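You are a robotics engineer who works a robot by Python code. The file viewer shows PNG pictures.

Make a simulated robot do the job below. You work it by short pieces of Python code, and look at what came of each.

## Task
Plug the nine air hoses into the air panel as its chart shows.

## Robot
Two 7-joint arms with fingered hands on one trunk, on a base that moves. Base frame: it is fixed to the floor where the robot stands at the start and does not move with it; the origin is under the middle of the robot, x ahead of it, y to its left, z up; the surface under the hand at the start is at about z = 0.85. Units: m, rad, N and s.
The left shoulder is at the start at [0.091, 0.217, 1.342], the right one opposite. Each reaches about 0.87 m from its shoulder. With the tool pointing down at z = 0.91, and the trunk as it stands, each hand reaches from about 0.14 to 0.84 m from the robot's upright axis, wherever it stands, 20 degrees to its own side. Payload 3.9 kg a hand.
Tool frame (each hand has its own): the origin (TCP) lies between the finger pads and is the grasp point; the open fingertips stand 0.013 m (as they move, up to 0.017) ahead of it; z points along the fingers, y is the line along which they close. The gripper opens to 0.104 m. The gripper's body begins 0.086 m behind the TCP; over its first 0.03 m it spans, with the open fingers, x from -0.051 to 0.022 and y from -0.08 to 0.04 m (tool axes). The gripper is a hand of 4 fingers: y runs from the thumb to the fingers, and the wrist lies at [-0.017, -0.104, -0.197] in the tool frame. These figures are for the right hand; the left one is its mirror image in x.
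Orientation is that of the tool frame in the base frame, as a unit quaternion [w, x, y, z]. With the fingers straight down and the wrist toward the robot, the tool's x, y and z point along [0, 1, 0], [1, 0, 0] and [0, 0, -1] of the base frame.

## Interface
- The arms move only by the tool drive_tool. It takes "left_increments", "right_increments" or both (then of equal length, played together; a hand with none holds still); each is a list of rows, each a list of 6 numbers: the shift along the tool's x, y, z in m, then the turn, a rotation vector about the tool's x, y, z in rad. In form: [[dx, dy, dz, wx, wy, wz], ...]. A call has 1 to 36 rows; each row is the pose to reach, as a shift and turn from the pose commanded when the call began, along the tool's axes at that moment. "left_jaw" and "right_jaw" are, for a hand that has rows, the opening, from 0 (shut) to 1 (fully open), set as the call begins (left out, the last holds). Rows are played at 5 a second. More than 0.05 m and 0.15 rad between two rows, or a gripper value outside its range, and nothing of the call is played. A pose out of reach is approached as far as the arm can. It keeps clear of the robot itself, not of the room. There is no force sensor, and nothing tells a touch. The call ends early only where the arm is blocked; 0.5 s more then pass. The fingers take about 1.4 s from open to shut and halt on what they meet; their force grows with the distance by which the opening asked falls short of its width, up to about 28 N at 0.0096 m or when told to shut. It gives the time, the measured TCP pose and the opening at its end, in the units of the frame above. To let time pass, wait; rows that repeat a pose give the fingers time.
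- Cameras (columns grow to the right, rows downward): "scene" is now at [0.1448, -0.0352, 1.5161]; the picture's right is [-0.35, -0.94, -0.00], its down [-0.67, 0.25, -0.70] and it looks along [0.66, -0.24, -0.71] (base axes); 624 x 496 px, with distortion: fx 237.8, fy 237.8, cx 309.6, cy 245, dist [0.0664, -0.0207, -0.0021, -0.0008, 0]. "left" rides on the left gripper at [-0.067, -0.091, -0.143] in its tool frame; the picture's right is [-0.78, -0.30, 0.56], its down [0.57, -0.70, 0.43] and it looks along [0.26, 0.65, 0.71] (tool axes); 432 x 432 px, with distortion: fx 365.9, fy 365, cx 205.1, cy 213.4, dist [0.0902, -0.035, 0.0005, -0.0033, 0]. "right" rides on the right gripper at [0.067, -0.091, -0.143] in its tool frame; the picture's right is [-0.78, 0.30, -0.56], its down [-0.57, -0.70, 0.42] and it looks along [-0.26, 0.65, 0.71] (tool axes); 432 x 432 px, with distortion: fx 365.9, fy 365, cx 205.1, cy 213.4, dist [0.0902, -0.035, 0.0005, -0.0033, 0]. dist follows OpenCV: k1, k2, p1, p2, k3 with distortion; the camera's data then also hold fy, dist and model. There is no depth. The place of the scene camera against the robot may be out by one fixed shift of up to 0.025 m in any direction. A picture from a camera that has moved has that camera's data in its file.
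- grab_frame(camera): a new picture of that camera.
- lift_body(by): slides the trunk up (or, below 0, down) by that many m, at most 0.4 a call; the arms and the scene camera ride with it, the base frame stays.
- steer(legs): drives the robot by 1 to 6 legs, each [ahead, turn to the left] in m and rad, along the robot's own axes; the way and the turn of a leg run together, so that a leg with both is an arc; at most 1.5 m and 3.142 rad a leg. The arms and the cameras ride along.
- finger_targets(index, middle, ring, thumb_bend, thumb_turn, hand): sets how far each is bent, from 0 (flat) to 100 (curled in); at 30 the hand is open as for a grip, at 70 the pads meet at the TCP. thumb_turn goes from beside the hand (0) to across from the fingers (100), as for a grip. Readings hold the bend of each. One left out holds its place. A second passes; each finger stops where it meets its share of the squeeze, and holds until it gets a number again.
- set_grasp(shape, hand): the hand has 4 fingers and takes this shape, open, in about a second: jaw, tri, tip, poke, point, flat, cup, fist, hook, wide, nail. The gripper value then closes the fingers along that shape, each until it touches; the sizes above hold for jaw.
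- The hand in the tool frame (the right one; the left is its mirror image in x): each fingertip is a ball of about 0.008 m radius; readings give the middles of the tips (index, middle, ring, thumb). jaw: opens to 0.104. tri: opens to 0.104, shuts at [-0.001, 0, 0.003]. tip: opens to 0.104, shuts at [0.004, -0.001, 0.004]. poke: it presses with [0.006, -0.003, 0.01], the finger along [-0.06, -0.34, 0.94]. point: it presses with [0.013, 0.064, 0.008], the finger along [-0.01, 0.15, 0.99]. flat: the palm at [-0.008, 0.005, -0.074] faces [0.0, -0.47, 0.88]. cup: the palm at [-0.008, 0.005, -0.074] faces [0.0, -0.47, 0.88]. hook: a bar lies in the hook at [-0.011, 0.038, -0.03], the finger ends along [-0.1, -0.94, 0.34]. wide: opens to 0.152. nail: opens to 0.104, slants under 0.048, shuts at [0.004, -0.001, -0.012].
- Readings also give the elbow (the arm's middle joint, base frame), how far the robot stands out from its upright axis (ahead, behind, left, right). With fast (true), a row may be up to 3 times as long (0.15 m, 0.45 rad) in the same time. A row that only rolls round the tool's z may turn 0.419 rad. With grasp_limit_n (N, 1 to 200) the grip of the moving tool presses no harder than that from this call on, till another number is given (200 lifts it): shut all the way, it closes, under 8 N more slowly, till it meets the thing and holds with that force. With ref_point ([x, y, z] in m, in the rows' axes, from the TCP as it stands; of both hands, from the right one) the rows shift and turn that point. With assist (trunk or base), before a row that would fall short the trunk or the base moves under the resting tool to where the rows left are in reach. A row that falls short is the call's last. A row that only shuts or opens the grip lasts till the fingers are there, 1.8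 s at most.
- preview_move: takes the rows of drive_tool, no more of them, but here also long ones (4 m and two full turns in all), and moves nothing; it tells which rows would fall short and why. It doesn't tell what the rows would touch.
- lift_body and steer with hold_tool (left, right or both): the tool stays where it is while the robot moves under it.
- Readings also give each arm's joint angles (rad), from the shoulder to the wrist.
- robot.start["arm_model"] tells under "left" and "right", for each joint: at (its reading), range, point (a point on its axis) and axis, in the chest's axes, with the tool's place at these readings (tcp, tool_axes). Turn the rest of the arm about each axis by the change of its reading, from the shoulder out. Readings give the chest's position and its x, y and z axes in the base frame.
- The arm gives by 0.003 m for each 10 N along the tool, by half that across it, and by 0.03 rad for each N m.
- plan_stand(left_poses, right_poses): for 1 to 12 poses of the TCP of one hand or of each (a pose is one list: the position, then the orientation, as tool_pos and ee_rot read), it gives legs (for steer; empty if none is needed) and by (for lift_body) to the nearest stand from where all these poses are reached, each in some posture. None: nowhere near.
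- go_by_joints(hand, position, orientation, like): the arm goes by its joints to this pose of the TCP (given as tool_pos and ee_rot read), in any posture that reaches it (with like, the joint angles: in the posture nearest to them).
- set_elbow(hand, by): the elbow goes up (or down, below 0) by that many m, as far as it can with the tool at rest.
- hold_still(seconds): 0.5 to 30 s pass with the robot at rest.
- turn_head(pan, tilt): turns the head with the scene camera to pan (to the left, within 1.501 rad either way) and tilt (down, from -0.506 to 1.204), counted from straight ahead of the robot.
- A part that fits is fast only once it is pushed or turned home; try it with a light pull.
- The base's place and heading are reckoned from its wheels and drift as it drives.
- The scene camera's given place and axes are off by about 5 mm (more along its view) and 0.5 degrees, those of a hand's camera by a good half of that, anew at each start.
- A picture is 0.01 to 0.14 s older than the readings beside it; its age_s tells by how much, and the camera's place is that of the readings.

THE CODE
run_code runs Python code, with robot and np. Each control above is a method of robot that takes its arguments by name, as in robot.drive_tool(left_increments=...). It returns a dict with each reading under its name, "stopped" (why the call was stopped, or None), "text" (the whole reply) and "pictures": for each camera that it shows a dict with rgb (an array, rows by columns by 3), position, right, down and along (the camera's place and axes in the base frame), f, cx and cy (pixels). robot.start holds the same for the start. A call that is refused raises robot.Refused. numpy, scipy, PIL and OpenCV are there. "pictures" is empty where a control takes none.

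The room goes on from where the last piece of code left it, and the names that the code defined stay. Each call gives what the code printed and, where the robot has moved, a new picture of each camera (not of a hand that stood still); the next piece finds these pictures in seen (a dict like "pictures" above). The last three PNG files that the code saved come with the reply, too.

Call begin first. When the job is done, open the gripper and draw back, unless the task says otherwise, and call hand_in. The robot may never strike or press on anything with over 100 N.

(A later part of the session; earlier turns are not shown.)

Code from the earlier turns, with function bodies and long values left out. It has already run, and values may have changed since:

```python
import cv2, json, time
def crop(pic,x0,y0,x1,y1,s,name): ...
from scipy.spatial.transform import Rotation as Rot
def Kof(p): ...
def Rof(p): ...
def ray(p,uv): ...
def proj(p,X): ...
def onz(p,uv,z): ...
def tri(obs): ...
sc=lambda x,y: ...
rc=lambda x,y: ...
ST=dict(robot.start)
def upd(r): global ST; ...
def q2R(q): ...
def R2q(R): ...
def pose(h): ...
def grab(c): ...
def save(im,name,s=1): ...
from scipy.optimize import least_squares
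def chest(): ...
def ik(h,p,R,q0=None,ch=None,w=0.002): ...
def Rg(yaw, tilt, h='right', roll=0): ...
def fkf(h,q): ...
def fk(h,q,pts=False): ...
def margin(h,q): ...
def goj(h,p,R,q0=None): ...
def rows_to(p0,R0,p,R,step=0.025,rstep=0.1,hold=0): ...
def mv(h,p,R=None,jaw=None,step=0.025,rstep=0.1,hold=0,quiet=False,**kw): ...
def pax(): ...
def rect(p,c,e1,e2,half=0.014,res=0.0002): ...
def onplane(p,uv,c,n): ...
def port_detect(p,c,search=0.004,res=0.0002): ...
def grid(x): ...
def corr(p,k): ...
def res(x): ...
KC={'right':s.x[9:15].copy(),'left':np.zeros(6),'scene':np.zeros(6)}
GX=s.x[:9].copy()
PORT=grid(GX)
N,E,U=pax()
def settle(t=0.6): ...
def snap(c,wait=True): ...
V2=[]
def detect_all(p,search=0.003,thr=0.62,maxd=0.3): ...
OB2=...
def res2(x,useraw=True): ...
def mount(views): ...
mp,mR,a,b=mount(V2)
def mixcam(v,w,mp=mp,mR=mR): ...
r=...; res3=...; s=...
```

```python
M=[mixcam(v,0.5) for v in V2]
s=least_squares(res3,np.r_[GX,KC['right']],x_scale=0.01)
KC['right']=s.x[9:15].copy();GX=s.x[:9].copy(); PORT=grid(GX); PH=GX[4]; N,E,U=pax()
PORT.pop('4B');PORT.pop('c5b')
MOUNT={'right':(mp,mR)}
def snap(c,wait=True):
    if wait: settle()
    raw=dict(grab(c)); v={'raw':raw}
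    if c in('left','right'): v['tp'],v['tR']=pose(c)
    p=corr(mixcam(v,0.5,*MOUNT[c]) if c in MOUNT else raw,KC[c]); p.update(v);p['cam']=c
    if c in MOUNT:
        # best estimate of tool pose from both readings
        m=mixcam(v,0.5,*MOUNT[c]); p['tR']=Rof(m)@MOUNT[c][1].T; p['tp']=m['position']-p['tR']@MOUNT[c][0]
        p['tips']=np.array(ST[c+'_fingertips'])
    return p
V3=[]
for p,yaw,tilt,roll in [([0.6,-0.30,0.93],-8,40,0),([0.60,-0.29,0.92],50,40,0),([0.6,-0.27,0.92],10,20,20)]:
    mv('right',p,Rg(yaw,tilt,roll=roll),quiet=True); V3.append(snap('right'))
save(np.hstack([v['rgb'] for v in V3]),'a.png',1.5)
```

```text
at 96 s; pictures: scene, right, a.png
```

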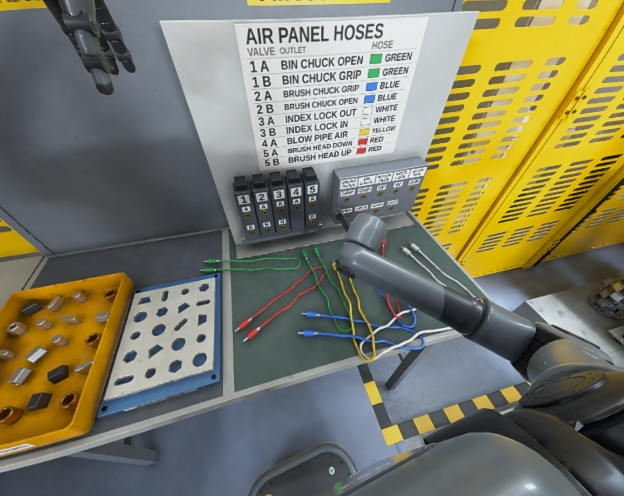

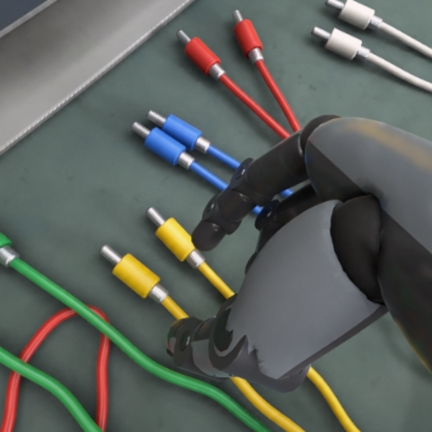

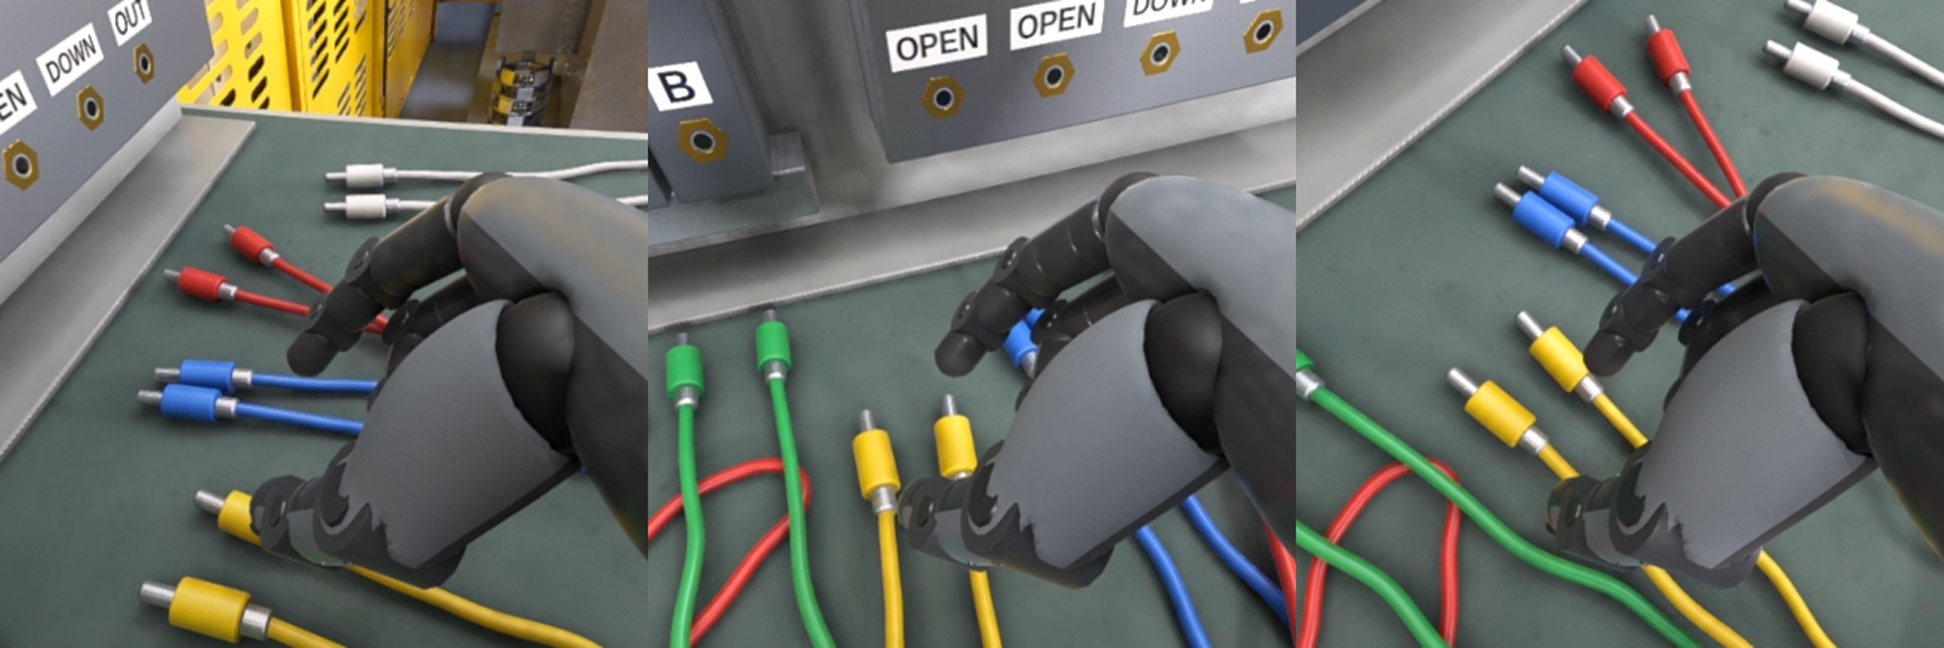

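```python
f=lambda x,y,i:((x-648*i+.5)/1.5-.5,(y+.5)/1.5-.5)
tip,e=tri([(V3[0],f(143,590,0)),(V3[1],f(866,414,1)),(V3[2],f(1453,375,2))]);print(tip,e)
fer,e=tri([(V3[0],f(266,626,0)),(V3[1],f(885,510,1)),(V3[2],f(1541,446,2))]);print(fer,e,np.linalg.norm(fer-tip))
a=(tip-fer)/np.linalg.norm(tip-fer)
def side(p,c,a,hl=0.04,hw=0.014,res=0.0001):
    v=c-p['position'];w=np.cross(v,a);w/=np.linalg.norm(w)
    g=np.arange(-hl,hl,res);k=np.arange(-hw,hw,res)
    X=c+g[None,:,None]*a+k[:,None,None]*w
    uv=proj(p,X.reshape(-1,3)).reshape(len(k),len(g),2).astype(np.float32)
    return cv2.remap(p['rgb'],uv[...,0],uv[...,1],cv2.INTER_CUBIC)
ims=[]
for v in V3:
    im=side(v,tip-0.025*a,a).copy(); d=tip-v['position'];print(np.degrees(np.arccos(d@a/np.linalg.norm(d))))
    for x in range(0,800,50): cv2.line(im,(x,0),(x,10 if x%100 else 20),(255,255,255),1)
    for y in range(40,280,50): cv2.line(im,(0,y),(15,y),(255,255,255),1)
    ims.append(im)
save(np.vstack(ims),'a.png')
```

```text
[ 0.6654 -0.2646  0.8592] [array([ 1.2, -0.5]), array([ 0.2, -0.3]), array([-1.1,  0.3])]
[ 0.6168 -0.2592  0.8597] [array([ 0.3, -1.1]), array([ 0.9, -0.4]), array([-1. ,  1.5])] 0.04889074663783774
66.39116341633647
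52.66433754568169
75.29740057430281
at 96 s; pictures: a.png
```

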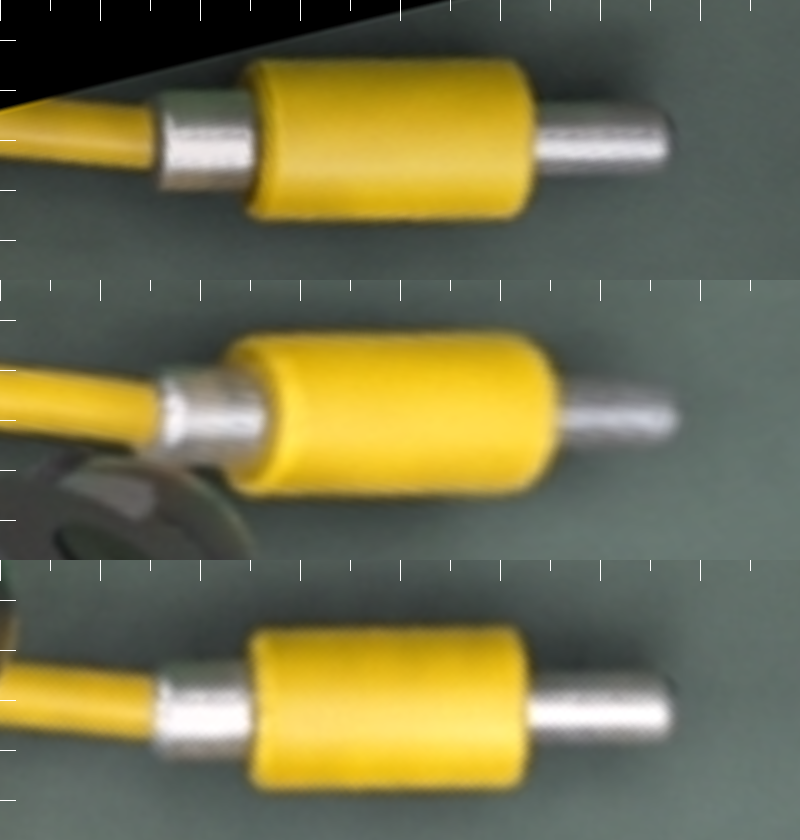

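```python
mv('right',[0.6,-0.27,0.98],Rg(0,40),quiet=True)
ims=[]
for ix,tb,tt in [(55,55,100),(55,55,90),(63,63,90),(63,63,85),(63,63,80),(63,63,70)]:
    r=upd(robot.finger_targets(index=ix,middle=95,ring=95,thumb_bend=tb,thumb_turn=tt,hand='right'))
    print(ix,tb,tt,r['right_bend'],r['right_fingertips'],r['right_gripper_width'],r['right_shape'])
    p=snap('right');im=cv2.resize(p['rgb'][170:400,120:350],None,fx=2,fy=2,interpolation=cv2.INTER_CUBIC)
    for t in p['tips'][[0,3]]:
        X=p['tp']+p['tR']@t;u=(proj(p,X)+.5-[120,170])*2-.5;rad=0.008/((X-p['position'])@p['along'])*366*2
        cv2.circle(im,(int(u[0]),int(u[1])),int(rad),(255,0,255),1)
    ims.append(im)
save(np.vstack([np.hstack(ims[:3]),np.hstack(ims[3:])]),'a.png')
```

```text
55 55 100 [55.0, 95.0, 95.0, 55.0, 100.0] [[0.0088, 0.0266, 0.0039], [-0.0111, -0.0112, -0.0481], [-0.029, -0.0138, -0.0531], [0.0009, -0.0281, 0.0028]] 0.0411 fingers
55 55 90 [55.0, 95.0, 95.0, 55.0, 91.0] [[0.0088, 0.0266, 0.0039], [-0.0111, -0.0112, -0.0481], [-0.029, -0.0138, -0.0531], [0.0144, -0.0303, 0.0031]] 0.0417 fingers
63 63 90 [63.0, 95.0, 95.0, 62.0, 92.0] [[0.0076, 0.0175, 0.004], [-0.0111, -0.0112, -0.0481], [-0.029, -0.0138, -0.0531], [0.0137, -0.0198, 0.0032]] 0.0219 fingers
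63 63 85 [63.0, 95.0, 95.0, 63.0, 87.0] [[0.0076, 0.0175, 0.004], [-0.0111, -0.0112, -0.0481], [-0.029, -0.0138, -0.0531], [0.0198, -0.0198, 0.0031]] 0.0231 fingers
63 63 80 [63.0, 95.0, 95.0, 64.0, 81.0] [[0.0076, 0.0175, 0.004], [-0.0111, -0.0112, -0.0481], [-0.029, -0.0138, -0.0531], [0.0254, -0.0201, 0.0015]] 0.0258 fingers
63 63 70 [63.0, 95.0, 95.0, 63.0, 71.0] [[0.0076, 0.0175, 0.004], [-0.0111, -0.0112, -0.0481], [-0.029, -0.0138, -0.0531], [0.0396, -0.0198, -0.002]] 0.0333 fingers
at 107 s; pictures: scene, right, a.png
```

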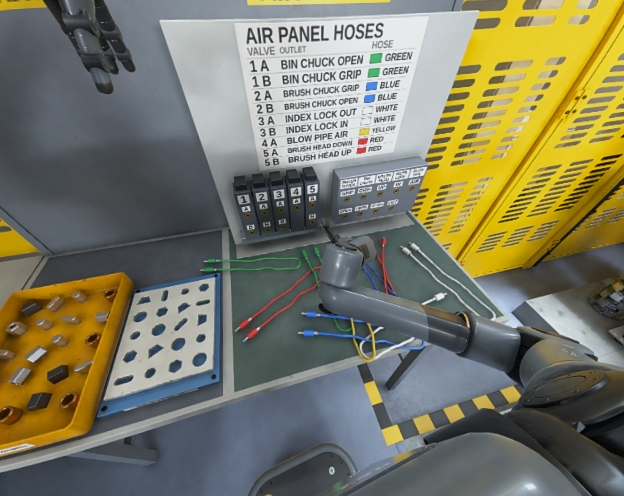

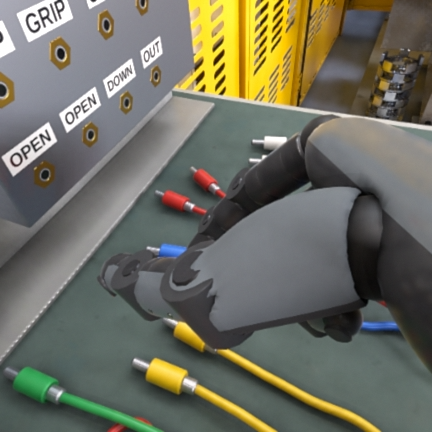

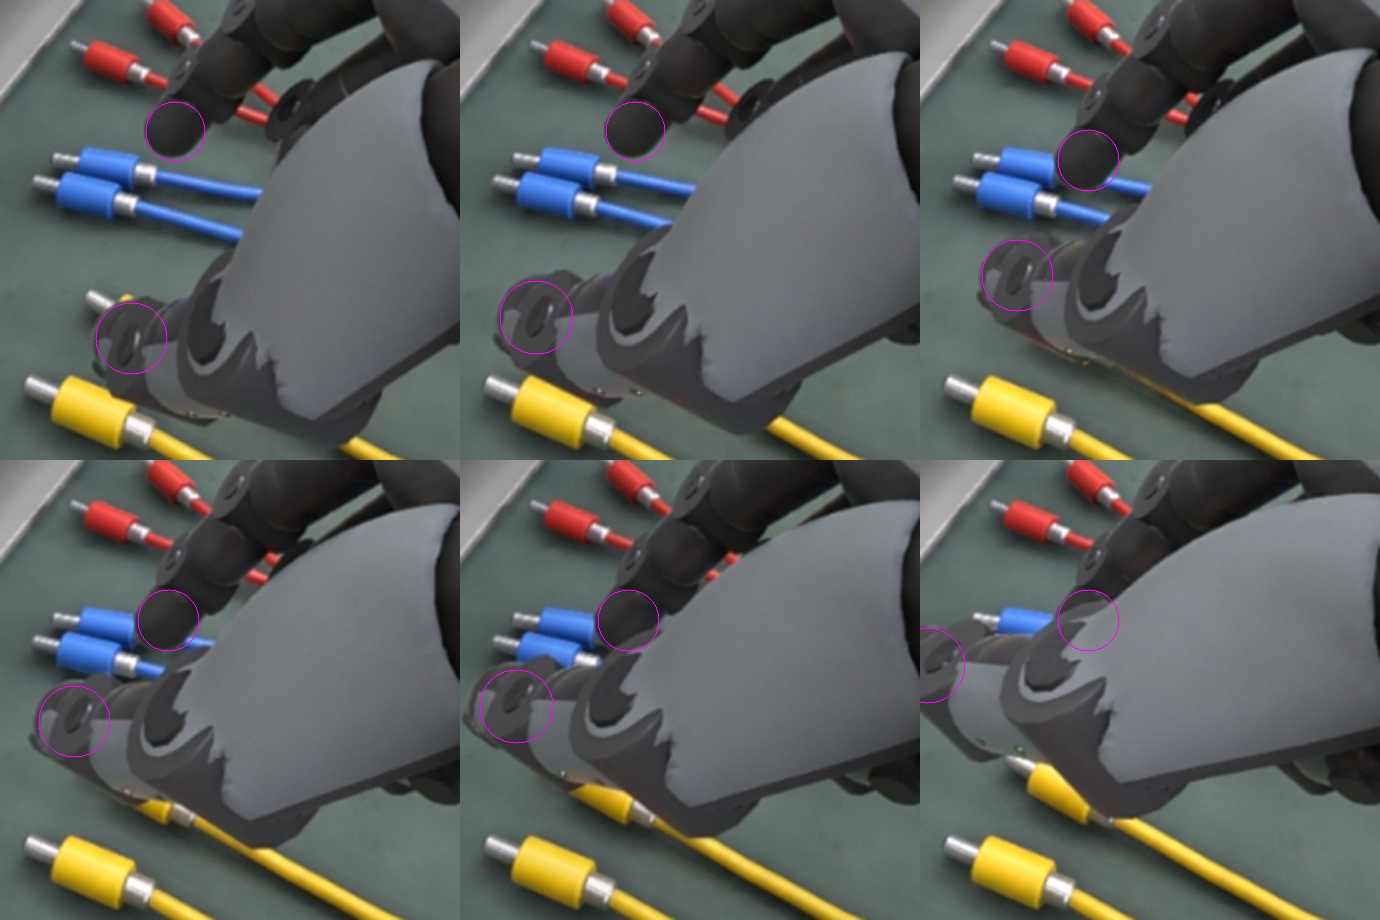

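```python
def fing(ix,tb,tt=95,h='right',mid=95,ring=95):
    r=upd(robot.finger_targets(index=float(ix),middle=float(mid),ring=float(ring),thumb_bend=float(tb),thumb_turn=float(tt),hand=h)); return r
r=fing(58,58);print(r['right_bend'],r['right_fingertips'])
mv('right',[0.55,-0.45,1.2],Rg(45,40),quiet=True)
mv('right',[0.45,-0.55,1.3],Rg(45,40),quiet=True)
print(ST['right_joint angles'])
upd(robot.turn_head(pan=-0.45,tilt=0.9))
Sc=snap('scene')
def topmap(p,z=0.856,x0=0.28,x1=0.92,y0=-0.72,y1=0.22,res=0.0007,grid=True):
    xs=np.arange(x1,x0,-res);ys=np.arange(y1,y0,-res)
    X=np.stack(np.broadcast_arrays(xs[:,None],ys[None,:],z),-1)
    uv=proj(p,X.reshape(-1,3)).reshape(len(xs),len(ys),2).astype(np.float32)
    im=cv2.remap(p['rgb'],uv[...,0],uv[...,1],cv2.INTER_CUBIC)
    if grid:
        for x in np.arange(np.ceil(x0*10)/10,x1,0.1):
            for y in np.arange(np.ceil(y0*10)/10,y1,0.1):
                cv2.drawMarker(im,(int((y1-y)/res),int((x1-x)/res)),(255,0,255),0,7,1)
            cv2.putText(im,'%.1f'%x,(2,int((x1-x)/res)),0,0.5,(255,0,255),1)
        for y in np.arange(np.ceil(y0*10)/10,y1,0.1): cv2.putText(im,'%.1f'%y,(int((y1-y)/res)-12,14),0,0.5,(255,0,255),1)
    return im
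im=cv2.resize(Sc['rgb'][100:300,170:440],None,fx=5,fy=5,interpolation=cv2.INTER_CUBIC)
for n,X in PORT.items():
    u=(proj(Sc,X)+.5-[170,100])*5-.5;cv2.drawMarker(im,(int(u[0]),int(u[1])),(255,0,255),0,9,1)
save(im,'a.png');save(topmap(Sc),'b.png')
```

```text
[57.0, 95.0, 95.0, 57.0, 94.0] [[0.0093, 0.0244, 0.0037], [-0.0111, -0.0112, -0.0481], [-0.029, -0.0138, -0.0531], [0.0088, -0.0275, 0.0027]]
[-0.454, 1.192, 1.227, 1.939, 1.536, -1.48, 0.913]
at 114 s; pictures: scene, right, a.png, b.png
```

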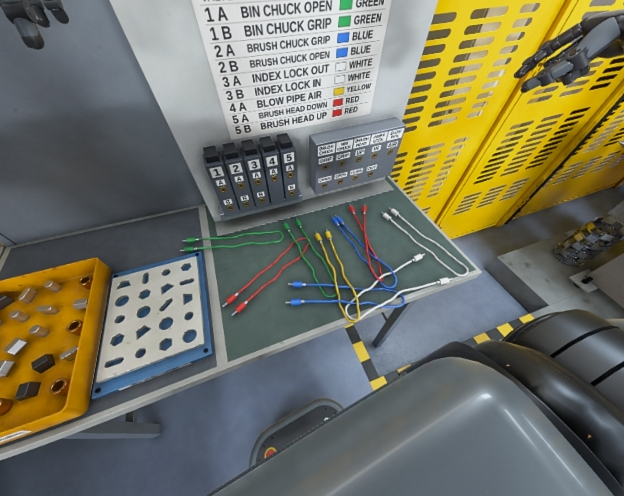

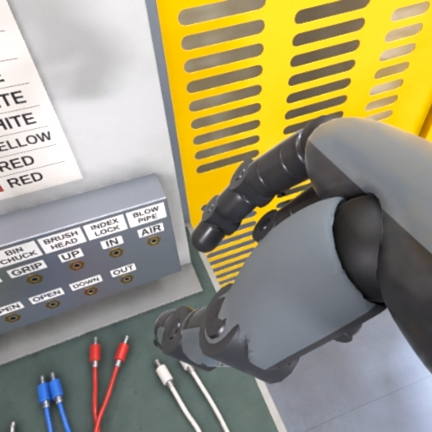

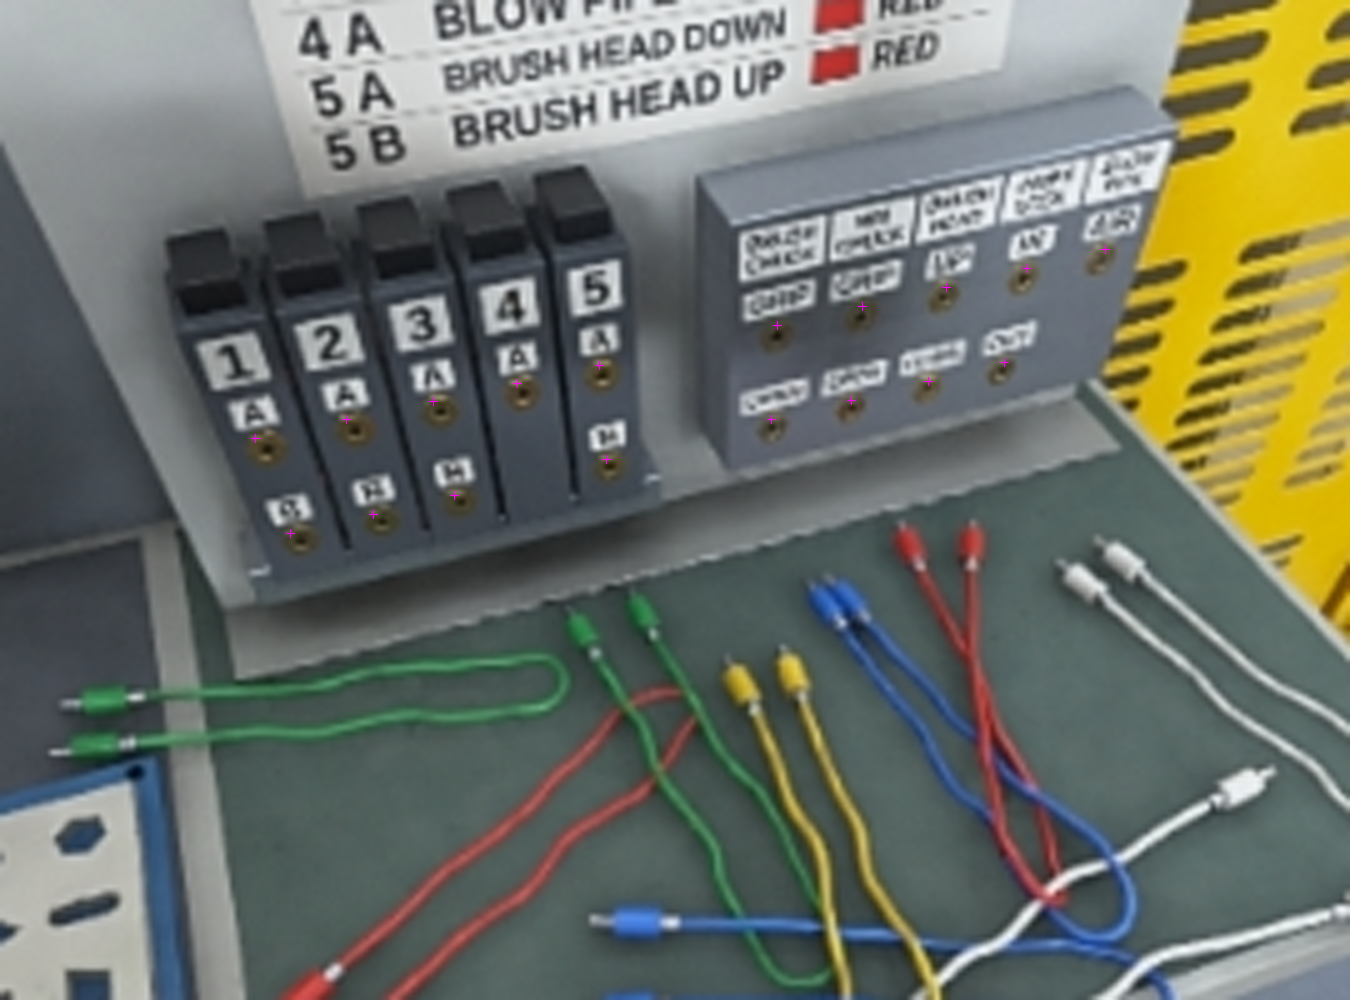

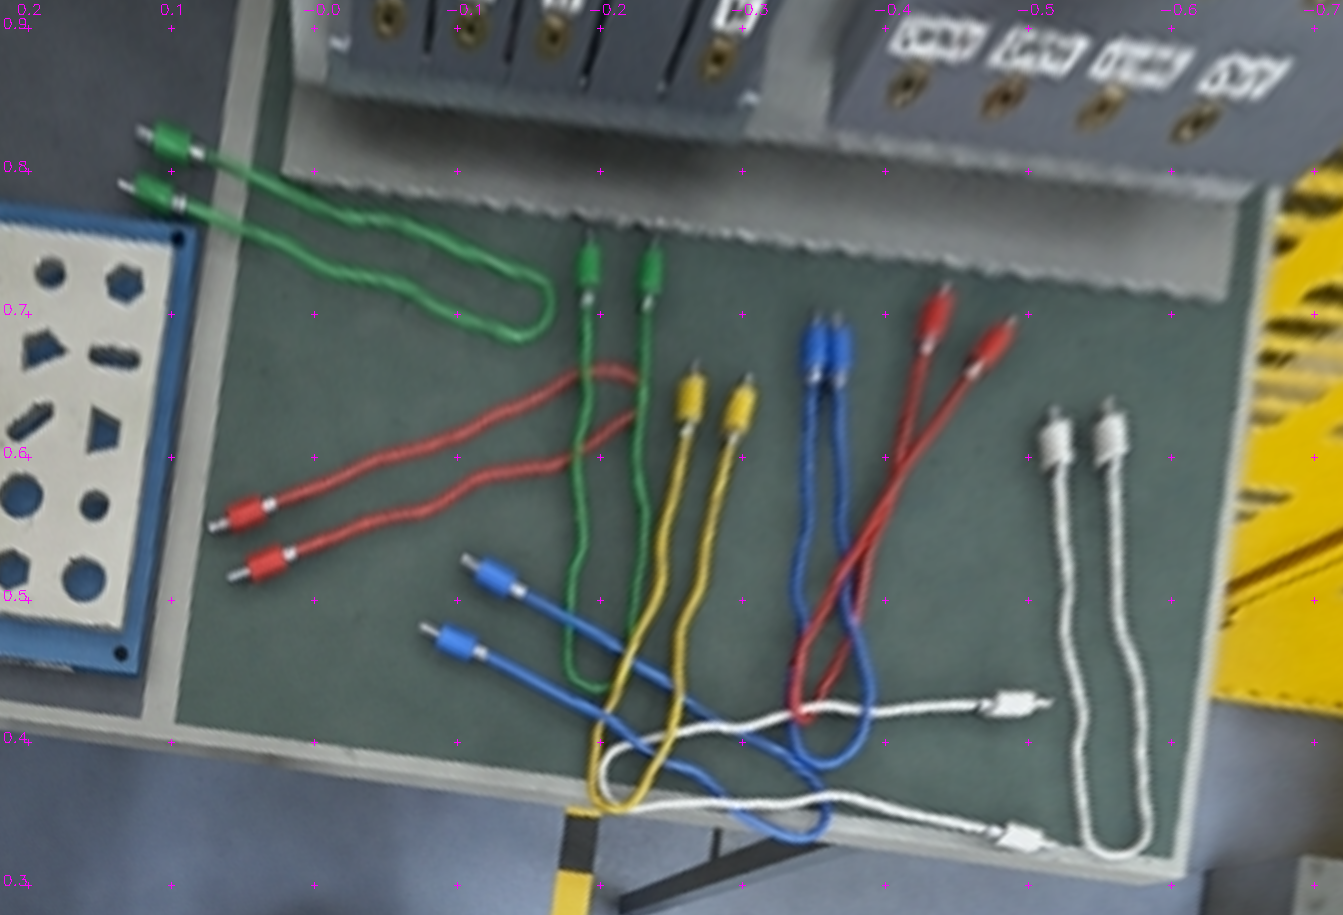

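```python
from scipy.optimize import minimize
from scipy.ndimage import map_coordinates
RS,HS,RT,LT,RF,LF=0.008,0.0125,0.00375,0.016,0.005,0.011
ZP=0.859
def fproj(p,X):
    c=(X-p['position'])@p['_R'] if '_R' in p else (X-p['position'])@Rof(p)
    x=c[...,0]/c[...,2];y=c[...,1]/c[...,2];k1,k2,p1,p2,k3=p['dist'];r2=x*x+y*y;g=1+k1*r2+k2*r2*r2
    return np.stack([p['f']*(x*g+2*p1*x*y+p2*(r2+2*x*x))+p['cx'],p['fy']*(y*g+p1*(r2+2*y*y)+2*p2*x*y)+p['cy']],-1)
def contour(p,c,a,d=0.0):
    # silhouette points of sleeve, tip, ferrule grown by d
    v=c-p['position'];v=v/np.linalg.norm(v);w=np.cross(v,a);w/=np.linalg.norm(w);n=np.cross(a,w)   # n: radial, away from camera
    sg=np.sign(v@a) or 1.
    s_=np.linspace(-HS+0.002,HS-0.002,14)[:,None]
    sides=np.r_[c+s_*a+(RS+d)*w,c+s_*a-(RS+d)*w]
    th=np.radians(np.r_[np.linspace(-62,-34,4),np.linspace(34,62,4)])[:,None]
    rr=RS-0.0004
    fr=c+(HS-0.0002+d)*a+(rr+d*.5)*(np.sin(th)*w+sg*np.cos(th)*n)
    th=np.radians(np.r_[np.linspace(-66,-44,3),np.linspace(44,66,3)])[:,None]
    bk=c-(HS-0.0002+d)*a+(rr+d*.5)*(np.sin(th)*w-sg*np.cos(th)*n)
    s_=np.linspace(HS+0.005,HS+LT-0.002,7)[:,None]
    tp=np.r_[c+s_*a+(RT+d)*w,c+s_*a-(RT+d)*w]
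    th=np.radians(np.linspace(-55,55,6))[:,None]
    te=c+(HS+LT-0.0003+d)*a+(RT-0.0004+d*.5)*(np.sin(th)*w+sg*np.cos(th)*n)
    return np.r_[sides,fr,bk],np.r_[tp,te]
def like(rgb,col):
    f=cv2.GaussianBlur(rgb.astype(np.float32),(0,0),0.6);r,g,b=f[...,0],f[...,1],f[...,2]
    if col=='red': v=(r-np.maximum(g,b))/70
    elif col=='green': v=(g-np.maximum(r,b)-12)/45
    elif col=='blue': v=(b-np.maximum(r,g*0.9)-15)/65
    elif col=='yellow': v=(np.minimum(r,g*1.15)-b)/95
    else: v=(f.min(2)-105)/75
    return np.clip(v,0,1)
def samp(im,uv): return map_coordinates(im,[uv[...,1],uv[...,0]],order=1,mode='nearest')
def plug_score(p,Lk,G,c,a,d,wt=0.5):
    si,ti=contour(p,c,a,-d);so,to=contour(p,c,a,d)
    uv=fproj(p,np.r_[si,so,ti,to]);n=len(si);m=len(ti)
    l=samp(Lk,uv[:2*n]);sc_=(l[:n]-l[n:]).sum()
    if wt:
        g=samp(G,uv[2*n:]);sc_+=wt*np.minimum(np.abs(g[:m]-g[m:])/40,1).sum()
    return sc_/n
def draw_plug(p,c,a,s=4,half=55,center=None,extra=(),col=(255,0,255)):
    u0=np.round(proj(p,c) if center is None else center).astype(int)-half
    M=np.array([[s,0,-(u0[0]-.5)*s-.5],[0,s,-(u0[1]-.5)*s-.5]],float)
    im=cv2.warpAffine(p['rgb'],M,(2*half*s,2*half*s),flags=cv2.INTER_CUBIC)
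    for X in np.r_[contour(p,c,a)]:
        u=M@np.r_[proj(p,X),1];cv2.circle(im,(int(round(u[0])),int(round(u[1]))),1,col,-1)
    for X in extra:
        u=M@np.r_[proj(p,X),1];cv2.drawMarker(im,(int(round(u[0])),int(round(u[1]))),(0,255,255),0,11,1)
    return im
def hv(yaw,pitch=0):
    y=np.radians(yaw);t=np.radians(pitch);return np.array([np.cos(y)*np.cos(t),np.sin(y)*np.cos(t),np.sin(t)])
def find_on_table(p,col,xy,yaw,rad=0.012,dyaw=15,z=ZP):
    p['_R']=Rof(p);Lk=like(p['rgb'],col);Lb=cv2.GaussianBlur(Lk,(0,0),1.5);G=cv2.GaussianBlur(p['rgb'].astype(np.float32).mean(2),(0,0),0.6)
    cand=[]
    for dx in np.arange(-rad,rad+1e-6,0.003):
        for dy in np.arange(-rad,rad+1e-6,0.003):
            for da in np.arange(-dyaw,dyaw+1,7.5):
                x=np.array([xy[0]+dx,xy[1]+dy,yaw+da]);cand.append((plug_score(p,Lb,G,np.r_[x[:2],z],hv(x[2]),0.002,0),x))
    cand.sort(key=lambda t:-t[0]);best=None
    for _,x in cand[:4]:
        sc_=np.array([.001,.001,2.])
        for d in(0.0012,0.0007):
            o=minimize(lambda t:-plug_score(p,Lk,G,np.r_[(t*sc_)[:2],z],hv(t[2]*2),d),x/sc_,method='Nelder-Mead',options=dict(initial_simplex=np.r_[[x/sc_],x/sc_+np.eye(3)],xatol=.02,fatol=1e-4));x=o.x*sc_
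        if best is None or o.fun<best[0]: best=(o.fun,x)
    return np.r_[best[1][:2],z],best[1][2],-best[0]
GP=np.array([0.0078,-0.001,0.0037])   # pinch point in the tool frame
TILT=42
def tcp_for(c,R,g=GP): return np.array(c)-R@g
R=Rg(0,TILT)
goj('right',[0.58,-0.5,1.05],R,q0=[0.1,0.5,0.1,1.9,-0.3,-1.2,2.0])
mv('right',tcp_for([0.595,-0.505,0.90],R),R)
p=snap('right')
ims=[]
for xy in[(0.605,-0.52),(0.61,-0.557)]:
    c,yaw,sc_=find_on_table(p,'white',xy,0);print(c,yaw,sc_);ims.append(draw_plug(p,c,hv(yaw)))
save(np.hstack(ims),'a.png');print(ST['right_joint angles'],ST['right_elbow'])
```

```text
ik [ 0.03  0.31  0.33  2.06 -0.18 -1.37  1.52] 0.0
[ 0.6085 -0.5207  0.859 ] 7.115864994351924 0.5521508455276489
[ 0.6124 -0.5608  0.859 ] 16.63882186557621 0.2928386330604553
[-0.197, 0.583, 0.012, 1.761, -0.222, -0.981, 2.086] [0.1008, -0.3391, 1.0237]
at 119 s; pictures: scene, right, a.png
```

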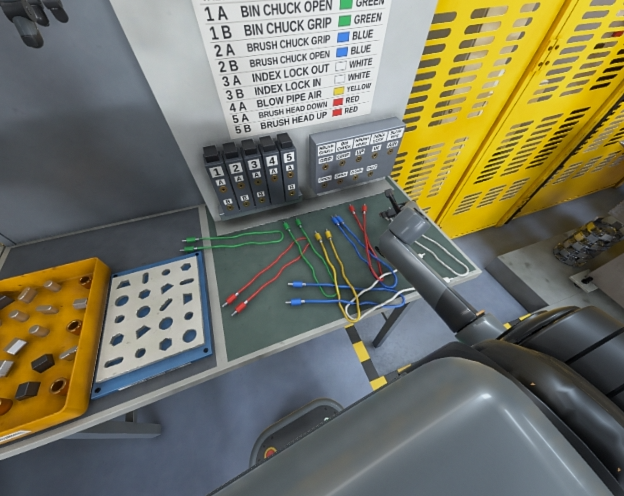

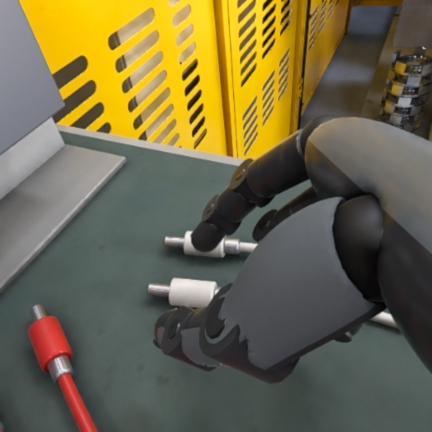

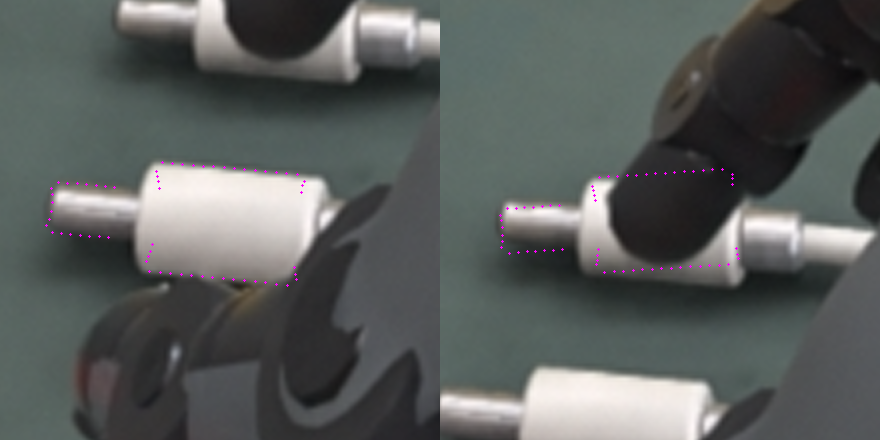

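```python
def contour(p,c,a,d=0.0):
    v=c-p['position'];v=v/np.linalg.norm(v);w=np.cross(v,a);w/=np.linalg.norm(w);n=np.cross(a,w)
    sg=-(np.sign(v@a) or 1.)
    sides=np.r_[c+_S1*(HS-0.002)*a+(RS+d)*w,c+_S1*(HS-0.002)*a-(RS+d)*w]
    rr=RS-0.0006
    fr=c+(HS+d)*a+(rr+d*.5)*(np.sin(_T1)*w+sg*np.cos(_T1)*n)
    bk=c-(HS+d)*a+(rr+d*.5)*(np.sin(_T2)*w-sg*np.cos(_T2)*n)
    s_=HS+0.005+_S2*(LT-0.007)
    tp=np.r_[c+s_*a+(RT+d)*w,c+s_*a-(RT+d)*w]
    te=c+(HS+LT+d)*a+(RT-0.0008+d*.5)*(np.sin(_T3)*w+sg*np.cos(_T3)*n)
    return np.r_[sides,fr,bk],np.r_[tp,te]
_S1=np.linspace(-1,1,14)[:,None];_S2=np.linspace(0,1,7)[:,None]
_T1=np.radians(np.r_[np.linspace(-62,-36,4),np.linspace(36,62,4)])[:,None];_T2=np.radians(np.r_[np.linspace(-66,-46,3),np.linspace(46,66,3)])[:,None];_T3=np.radians(np.linspace(-55,55,6))[:,None]
ims=[]
for HS in(0.012,0.0125,0.013):
    o=[find_on_table(v,'yellow',(0.638,-0.2615),-6,rad=0.003,dyaw=0) for v in V3];print(HS,o)
HS=0.0125
o=[find_on_table(v,'yellow',(0.638,-0.2615),-6,rad=0.003,dyaw=0) for v in V3]
ims=[draw_plug(v,c,hv(y)) for v,(c,y,_) in zip(V3,o)]
c,yaw,sc_=find_on_table(p,'white',(0.608,-0.52),5);print(c,yaw,sc_);ims.append(draw_plug(p,c,hv(yaw)))
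save(np.hstack(ims),'a.png')
```

```text
0.012 [(array([ 0.6394, -0.262 ,  0.859 ]), np.float64(-4.838577374118257), np.float64(0.8961461186408997)), (array([ 0.6401, -0.2611,  0.859 ]), np.float64(-4.674789604530494), np.float64(0.7057816386222839)), (array([ 0.6375, -0.2625,  0.859 ]), np.float64(-5.48660654242366), np.float64(0.7787841558456421))]
0.0125 [(array([ 0.6392, -0.262 ,  0.859 ]), np.float64(-5.026864449964814), np.float64(0.923064112663269)), (array([ 0.6391, -0.261 ,  0.859 ]), np.float64(-5.007115471693059), np.float64(0.7387068271636963)), (array([ 0.6397, -0.2628,  0.859 ]), np.float64(-5.268800765523864), np.float64(0.7814556360244751))]
0.013 [(array([ 0.639 , -0.2619,  0.859 ]), np.float64(-4.92987552203269), np.float64(0.915181040763855)), (array([ 0.6391, -0.261 ,  0.859 ]), np.float64(-4.808089178246929), np.float64(0.7658677101135254)), (array([ 0.6389, -0.2627,  0.859 ]), np.float64(-5.386722300758796), np.float64(0.8608992695808411))]
[ 0.6069 -0.5208  0.859 ] 6.757397242662334 0.6873204112052917
at 119 s; pictures: a.png
```

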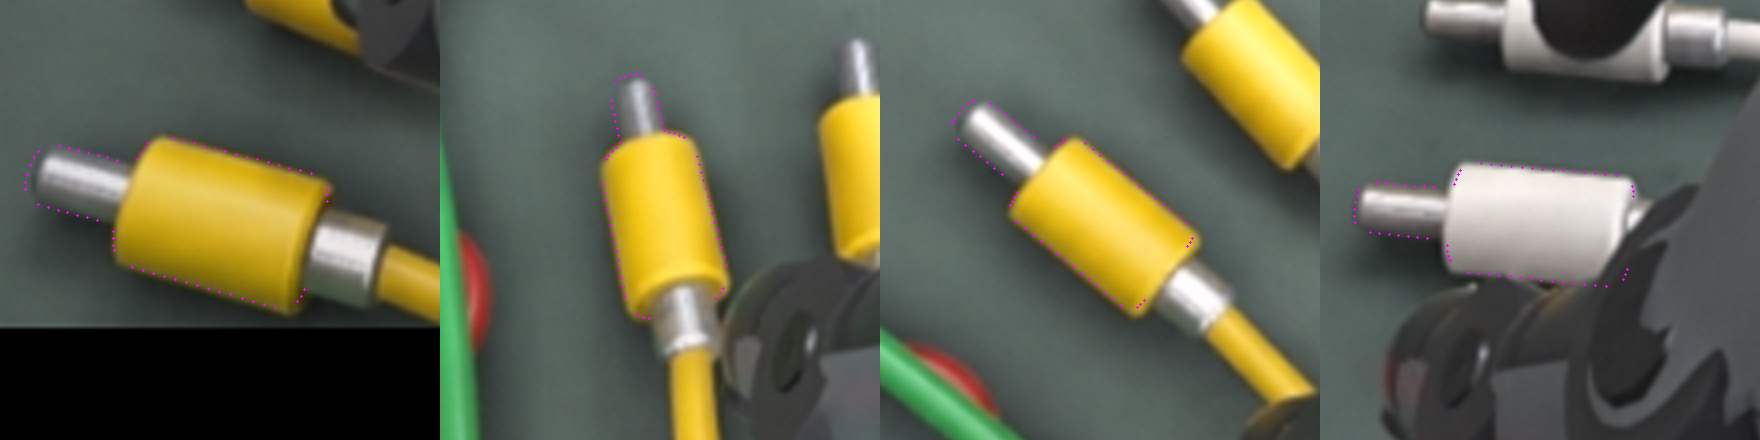

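```python
HS,LT,RT=0.013,0.015,0.0035
mv('right',tcp_for([0.60,-0.45,0.98],R),R,quiet=True)
mv('right',tcp_for([0.62,-0.22,0.95],R),R,quiet=True)
mpL=mp*[-1,1,1]; mRL=np.diag([-1,1,1])@mR@np.diag([-1,1,1])
def look_pose(C,T,roll,off=(0.15,-0.15)):
    # left tool pose with camera at C, T seen at normalised image offset off
    d=np.array(T,float)-C;d/=np.linalg.norm(d)
    r=np.cross(d,[0,0,1.]);r/=np.linalg.norm(r);Rc=np.array([r,np.cross(d,r),d]).T@Rot.from_euler('z',roll,degrees=True).as_matrix()
    o=np.array([off[0],off[1],1.]);o/=np.linalg.norm(o);ax=np.cross(o,[0,0,1.]);Rc=Rc@Rot.from_rotvec(ax/np.linalg.norm(ax)*np.arcsin(np.linalg.norm(ax))).as_matrix()
    Rt=Rc@mRL.T;return np.array(C)-Rt@mpL,Rt
for roll in range(-180,180,30):
    pl,Rl=look_pose([0.62,0.17,1.0],[0.62,-0.22,0.95],roll)
    for q0 in([0.3,0.5,0,1.8,0,-1,1.5],[0.3,0.5,0,1.8,1.5,-1,0]):
        q,e=ik('left',pl,Rl,q0=q0);c,C=chest();ps=fk('left',q,True)[2]
        print(roll,pl,np.round(q,2),round(e,3),round(margin('left',q),2),C@ps[3]+c,C@ps[5]+c)
```

```text
-180 [ 0.5953 -0.0058  1.0397] [ 0.34  0.82 -0.64  1.99  2.14 -0.59  2.5 ] 0.0 0.5 [0.2826 0.4516 1.0743] [0.5347 0.209  1.0355]
-180 [ 0.5953 -0.0058  1.0397] [ 0.34  0.82 -0.64  1.99  2.14 -0.59  2.5 ] 0.0 0.5 [0.2826 0.4516 1.0743] [0.5347 0.209  1.0355]
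-150 [ 0.5678 -0.0032  1.0192] [ 0.08  0.43 -0.36  1.9   1.84 -0.99  1.96] 0.0 0.62 [0.2155 0.3723 0.9977] [0.531  0.2149 0.9892]
-150 [ 0.5678 -0.0032  1.0192] [ 0.08  0.43 -0.36  1.9   1.84 -0.99  1.96] 0.0 0.62 [0.2155 0.3724 0.9977] [0.531  0.2149 0.9892]
-120 [0.5542 0.0009 0.9879] [ 0.12  0.35 -0.32  1.7   1.9  -1.14  1.3 ] 0.0 0.75 [0.2269 0.3512 0.9926] [0.5511 0.2203 0.9471]
-120 [0.5542 0.0009 0.9879] [ 0.12  0.35 -0.32  1.7   1.9  -1.14  1.3 ] 0.0 0.75 [0.2269 0.3512 0.9926] [0.5511 0.2203 0.9471]
-90 [0.5583 0.0052 0.954 ] [ 0.26  0.32 -0.31  1.46  1.94 -1.26  0.67] 0.0 0.72 [0.2662 0.3384 1.0011] [0.5897 0.2237 0.9207]
-90 [0.5583 0.0052 0.954 ] [ 0.26  0.32 -0.31  1.46  1.94 -1.26  0.67] 0.0 0.72 [0.2662 0.3384 1.0011] [0.5897 0.2237 0.9207]
-60 [0.5789 0.0087 0.9267] [ 0.43  0.3  -0.33  1.2   1.95 -1.34  0.09] 0.0 0.67 [0.3149 0.324  1.0214] [0.6365 0.2241 0.917 ]
-60 [0.5789 0.0087 0.9267] [ 0.43  0.3  -0.33  1.2   1.95 -1.34  0.09] 0.0 0.67 [0.3149 0.324  1.0214] [0.6365 0.2241 0.917 ]
-30 [0.6105 0.0104 0.9132] [ 0.59  0.29 -0.34  1.02  1.93 -1.38 -0.44] 0.0 0.63 [0.356  0.3097 1.0477] [0.6789 0.2216 0.937 ]
-30 [0.6105 0.0104 0.9132] [ 0.59  0.29 -0.34  1.02  1.93 -1.38 -0.44] 0.0 0.63 [0.356  0.3098 1.0477] [0.6789 0.2216 0.937 ]
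0 [0.6447 0.0099 0.9173] [ 0.68  0.3  -0.35  0.99  1.89 -1.35 -0.89] 0.0 0.65 [0.3769 0.3064 1.0665] [0.7055 0.2167 0.9753]
0 [0.6447 0.0099 0.9173] [ 0.68  0.3  -0.35  0.99  1.89 -1.35 -0.89] 0.0 0.65 [0.3769 0.3064 1.0665] [0.7055 0.2167 0.9753]
30 [0.6722 0.0073 0.9377] [ 0.9   0.57 -1.21  0.86 -0.36  1.08  1.31] 0.0 0.83 [0.4087 0.3492 1.1225] [0.7092 0.2107 1.0218]
30 [0.6722 0.0073 0.9377] [ 0.68  0.35 -0.37  1.15  1.84 -1.28 -1.25] 0.0 0.73 [0.3769 0.3186 1.0695] [0.7093 0.2107 1.0217]
60 [0.6858 0.0033 0.9691] [ 0.84  0.66 -1.07  1.09 -0.53  0.94  0.96] 0.0 1.06 [0.3964 0.3782 1.1233] [0.689  0.2053 1.0639]
60 [0.6858 0.0033 0.9691] [ 0.62  0.4  -0.37  1.39  1.77 -1.18 -1.59] 0.0 0.8 [0.3622 0.3379 1.0613] [0.6891 0.2053 1.0637]
90 [ 0.6817 -0.0011  1.0029] [ 0.74  0.74 -0.96  1.33 -0.66  0.8   0.57] 0.0 1.14 [0.3741 0.406  1.1156] [0.6504 0.2019 1.0903]
90 [ 0.6817 -0.0011  1.0029] [ 0.51  0.44 -0.37  1.64  1.68 -1.08 -1.95] 0.0 0.84 [0.3362 0.3563 1.0465] [0.6505 0.202  1.0902]
120 [ 0.6611 -0.0046  1.0303] [ 0.61  0.78 -0.88  1.54 -0.73  0.68  0.11] 0.0 0.97 [0.344  0.4273 1.1005] [0.6036 0.2014 1.094 ]
120 [ 0.6611 -0.0046  1.0303] [ 0.37  0.46 -0.37  1.86  1.62 -0.99 -2.38] 0.0 0.62 [0.3004 0.3695 1.0285] [0.6037 0.2015 1.0939]
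150 [ 0.6295 -0.0063  1.0437] [ 0.17 -0.39  0.16  1.87  1.07 -1.65  2.99] 0.036 0.01 [0.2224 0.154  1.0009] [0.5681 0.2075 1.0418]
150 [ 0.6295 -0.0063  1.0437] [ 0.45  0.78 -0.81  1.67 -0.76  0.63 -0.47] 0.0 0.84 [0.3073 0.4361 1.0764] [0.5612 0.204  1.074 ]
at 123 s; pictures: scene, right
```

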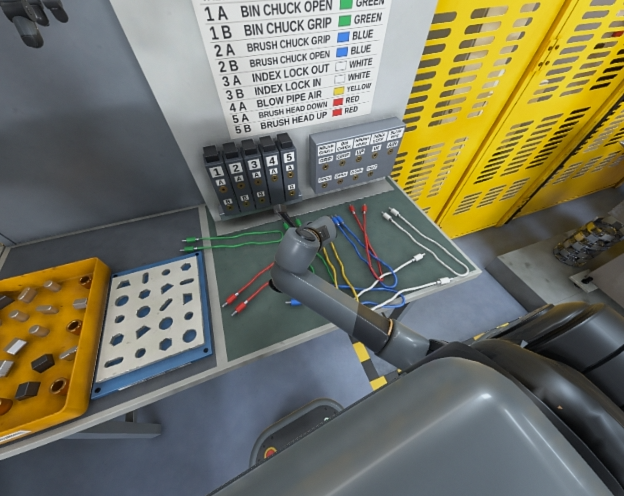

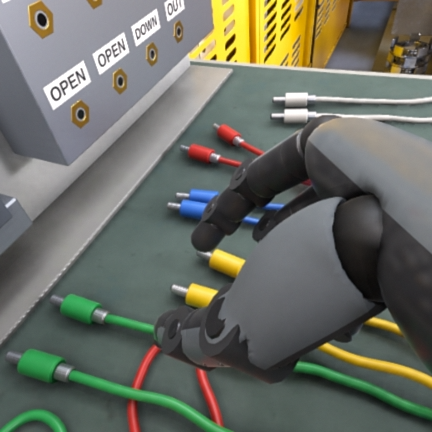

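```python
upd(robot.set_grasp(shape='fist',hand='left'))
mv('left',[0.52,0.22,1.36],quiet=True)
pl,Rl=look_pose([0.62,0.17,0.97],[0.62,-0.22,0.95],100)
r=goj('left',pl+[-0.13,0.17,0.13],Rl,q0=[0.5,0.9,-0.96,1.7,-0.66,0.8,0.57])
print(ST['left_joint angles'],ST['left_elbow'])
mv('left',pl,Rl)
print(ST['left_joint angles'],ST['left_elbow'])
MOUNT['left']=(mpL,mRL)
pL=snap('left');pR=snap('right')
print(pL['tR'].T@(pL['raw']['position']-pL['tp']))
def upright(p,T,half=0.12,res=0.0004):
    d=np.array(T)-p['position'];d/=np.linalg.norm(d);r=np.cross(d,[0,0,1.]);r/=np.linalg.norm(r)
    return rect(p,np.array(T),r,np.cross(d,r),half,res)
save(upright(pL,[0.6,-0.22,0.98],0.15,0.0003),'a.png')
```

```text
ik [ 0.    1.16 -0.18  1.98 -0.64  1.    0.57] 0.0
[0.014, 1.309, -0.269, 2.014, -0.466, 0.932, 0.438] [0.2004, 0.5387, 1.1809]
[0.614, 0.684, -0.85, 1.353, -0.675, 0.817, 0.337] [0.3527, 0.4006, 1.0847]
[-0.0672 -0.0897 -0.1431]
at 136 s; pictures: scene, left, a.png
```

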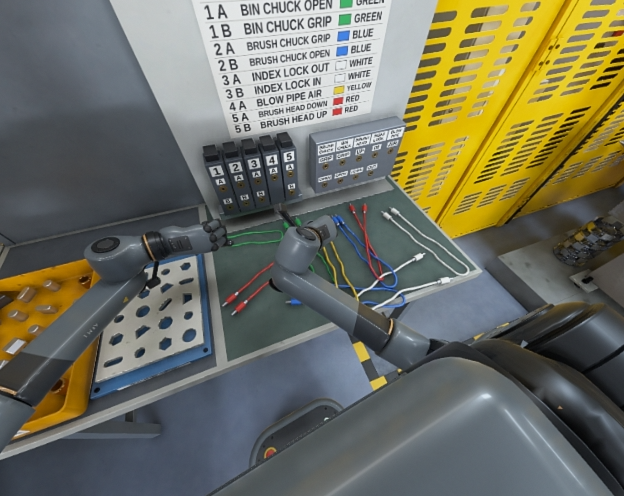

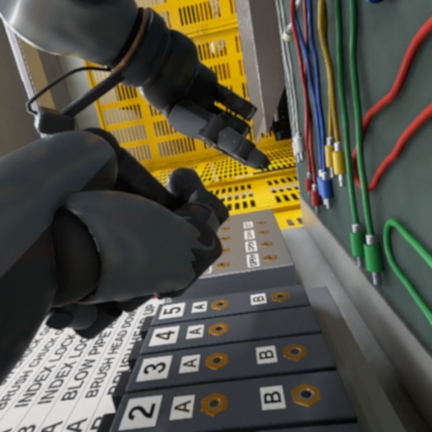

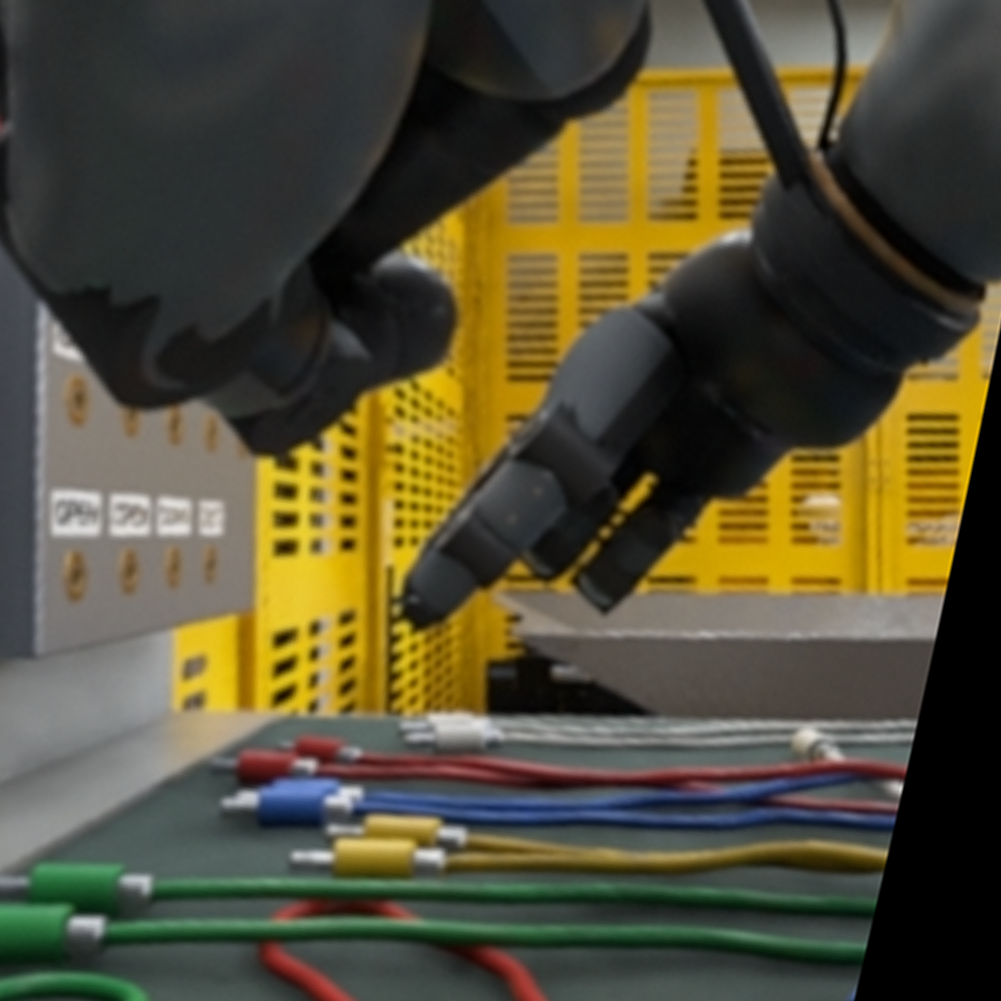

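```python
TILT=36
def fing(ix,tb,tt=95,h='right',mid=100,ring=100):
    return upd(robot.finger_targets(index=float(ix),middle=float(mid),ring=float(ring),thumb_bend=float(tb),thumb_turn=float(tt),hand=h))
def rel(dp,R=None,p=None,step=0.02,rstep=0.08,h='right',hold=0,about=None):
    # shift by dp (base axes) and turn to R, from best pose estimate p (a snap) or the readings
    p0,R0=(p['tp'],p['tR']) if p is not None else pose(h)
    if R is None:R=R0
    t=p0+np.array(dp)
    if about is not None: t=t+R0@about-R@about
    return upd(robot.drive_tool(**{h+'_increments':rows_to(p0,R0,t,R,step,rstep,hold)}))
def gpos(p=None):
    p0,R0=(p['tp'],p['tR']) if p is not None else pose('right'); return p0+R0@GP
r=fing(59,60);print(r['right_bend'],r['right_fingertips'])
c,yaw=np.array([0.607,-0.5208,ZP]),6.8
R=Rg(yaw,TILT)
mv('right',tcp_for(c+[-0.02,0,0.1],R),R,quiet=True)
mv('right',tcp_for(c-0.022*hv(yaw)+[0,0,0.028],R),R,quiet=True)
p=snap('right');c,yaw,sc_=find_on_table(p,'white',c,yaw,0.006,7.5);print(c,yaw,sc_);im1=draw_plug(p,c,hv(yaw))
R=Rg(yaw,TILT)
rel(c+[0,0,0.016]-gpos(p),R,p,about=GP)
p=snap('right');print(gpos(p)-c);c2,yaw2,sc_=find_on_table(p,'white',c,yaw,0.003,0);print(c2,yaw2,sc_);im2=draw_plug(p,c2,hv(yaw2))
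rel(c+[0,0,0.002]-gpos(p),R,p,about=GP,step=0.005)
p=snap('right');print(gpos(p)-c,p['tips']);c2,yaw2,sc_=find_on_table(p,'white',c,yaw,0.003,0);print(c2,yaw2,sc_);im3=draw_plug(p,c2,hv(yaw2))
save(np.hstack([im1,im2,im3]),'a.png')
pL=snap('left',False);save(upright(pL,c,0.06,0.0002),'b.png')
```

```text
[59.0, 100.0, 100.0, 61.0, 96.0] [[0.0088, 0.0214, 0.0041], [-0.0104, -0.0068, -0.0559], [-0.0293, -0.0096, -0.0613], [0.0074, -0.0231, 0.0035]]
[ 0.6067 -0.5201  0.859 ] 6.023581904890554 0.7944995164871216
[-0.001   0.0007  0.0174]
[ 0.606  -0.5199  0.859 ] 5.080976234953339 0.622147798538208
[ 0.0005 -0.0004  0.0032] [[ 0.0088  0.0214  0.0041]
 [-0.0104 -0.0068 -0.0559]
 [-0.0296 -0.0103 -0.0623]
 [ 0.0074 -0.0231  0.0035]]
[ 0.6066 -0.5197  0.859 ] 3.8384597670333713 0.5883991718292236
at 145 s; pictures: scene, right, a.png, b.png
```

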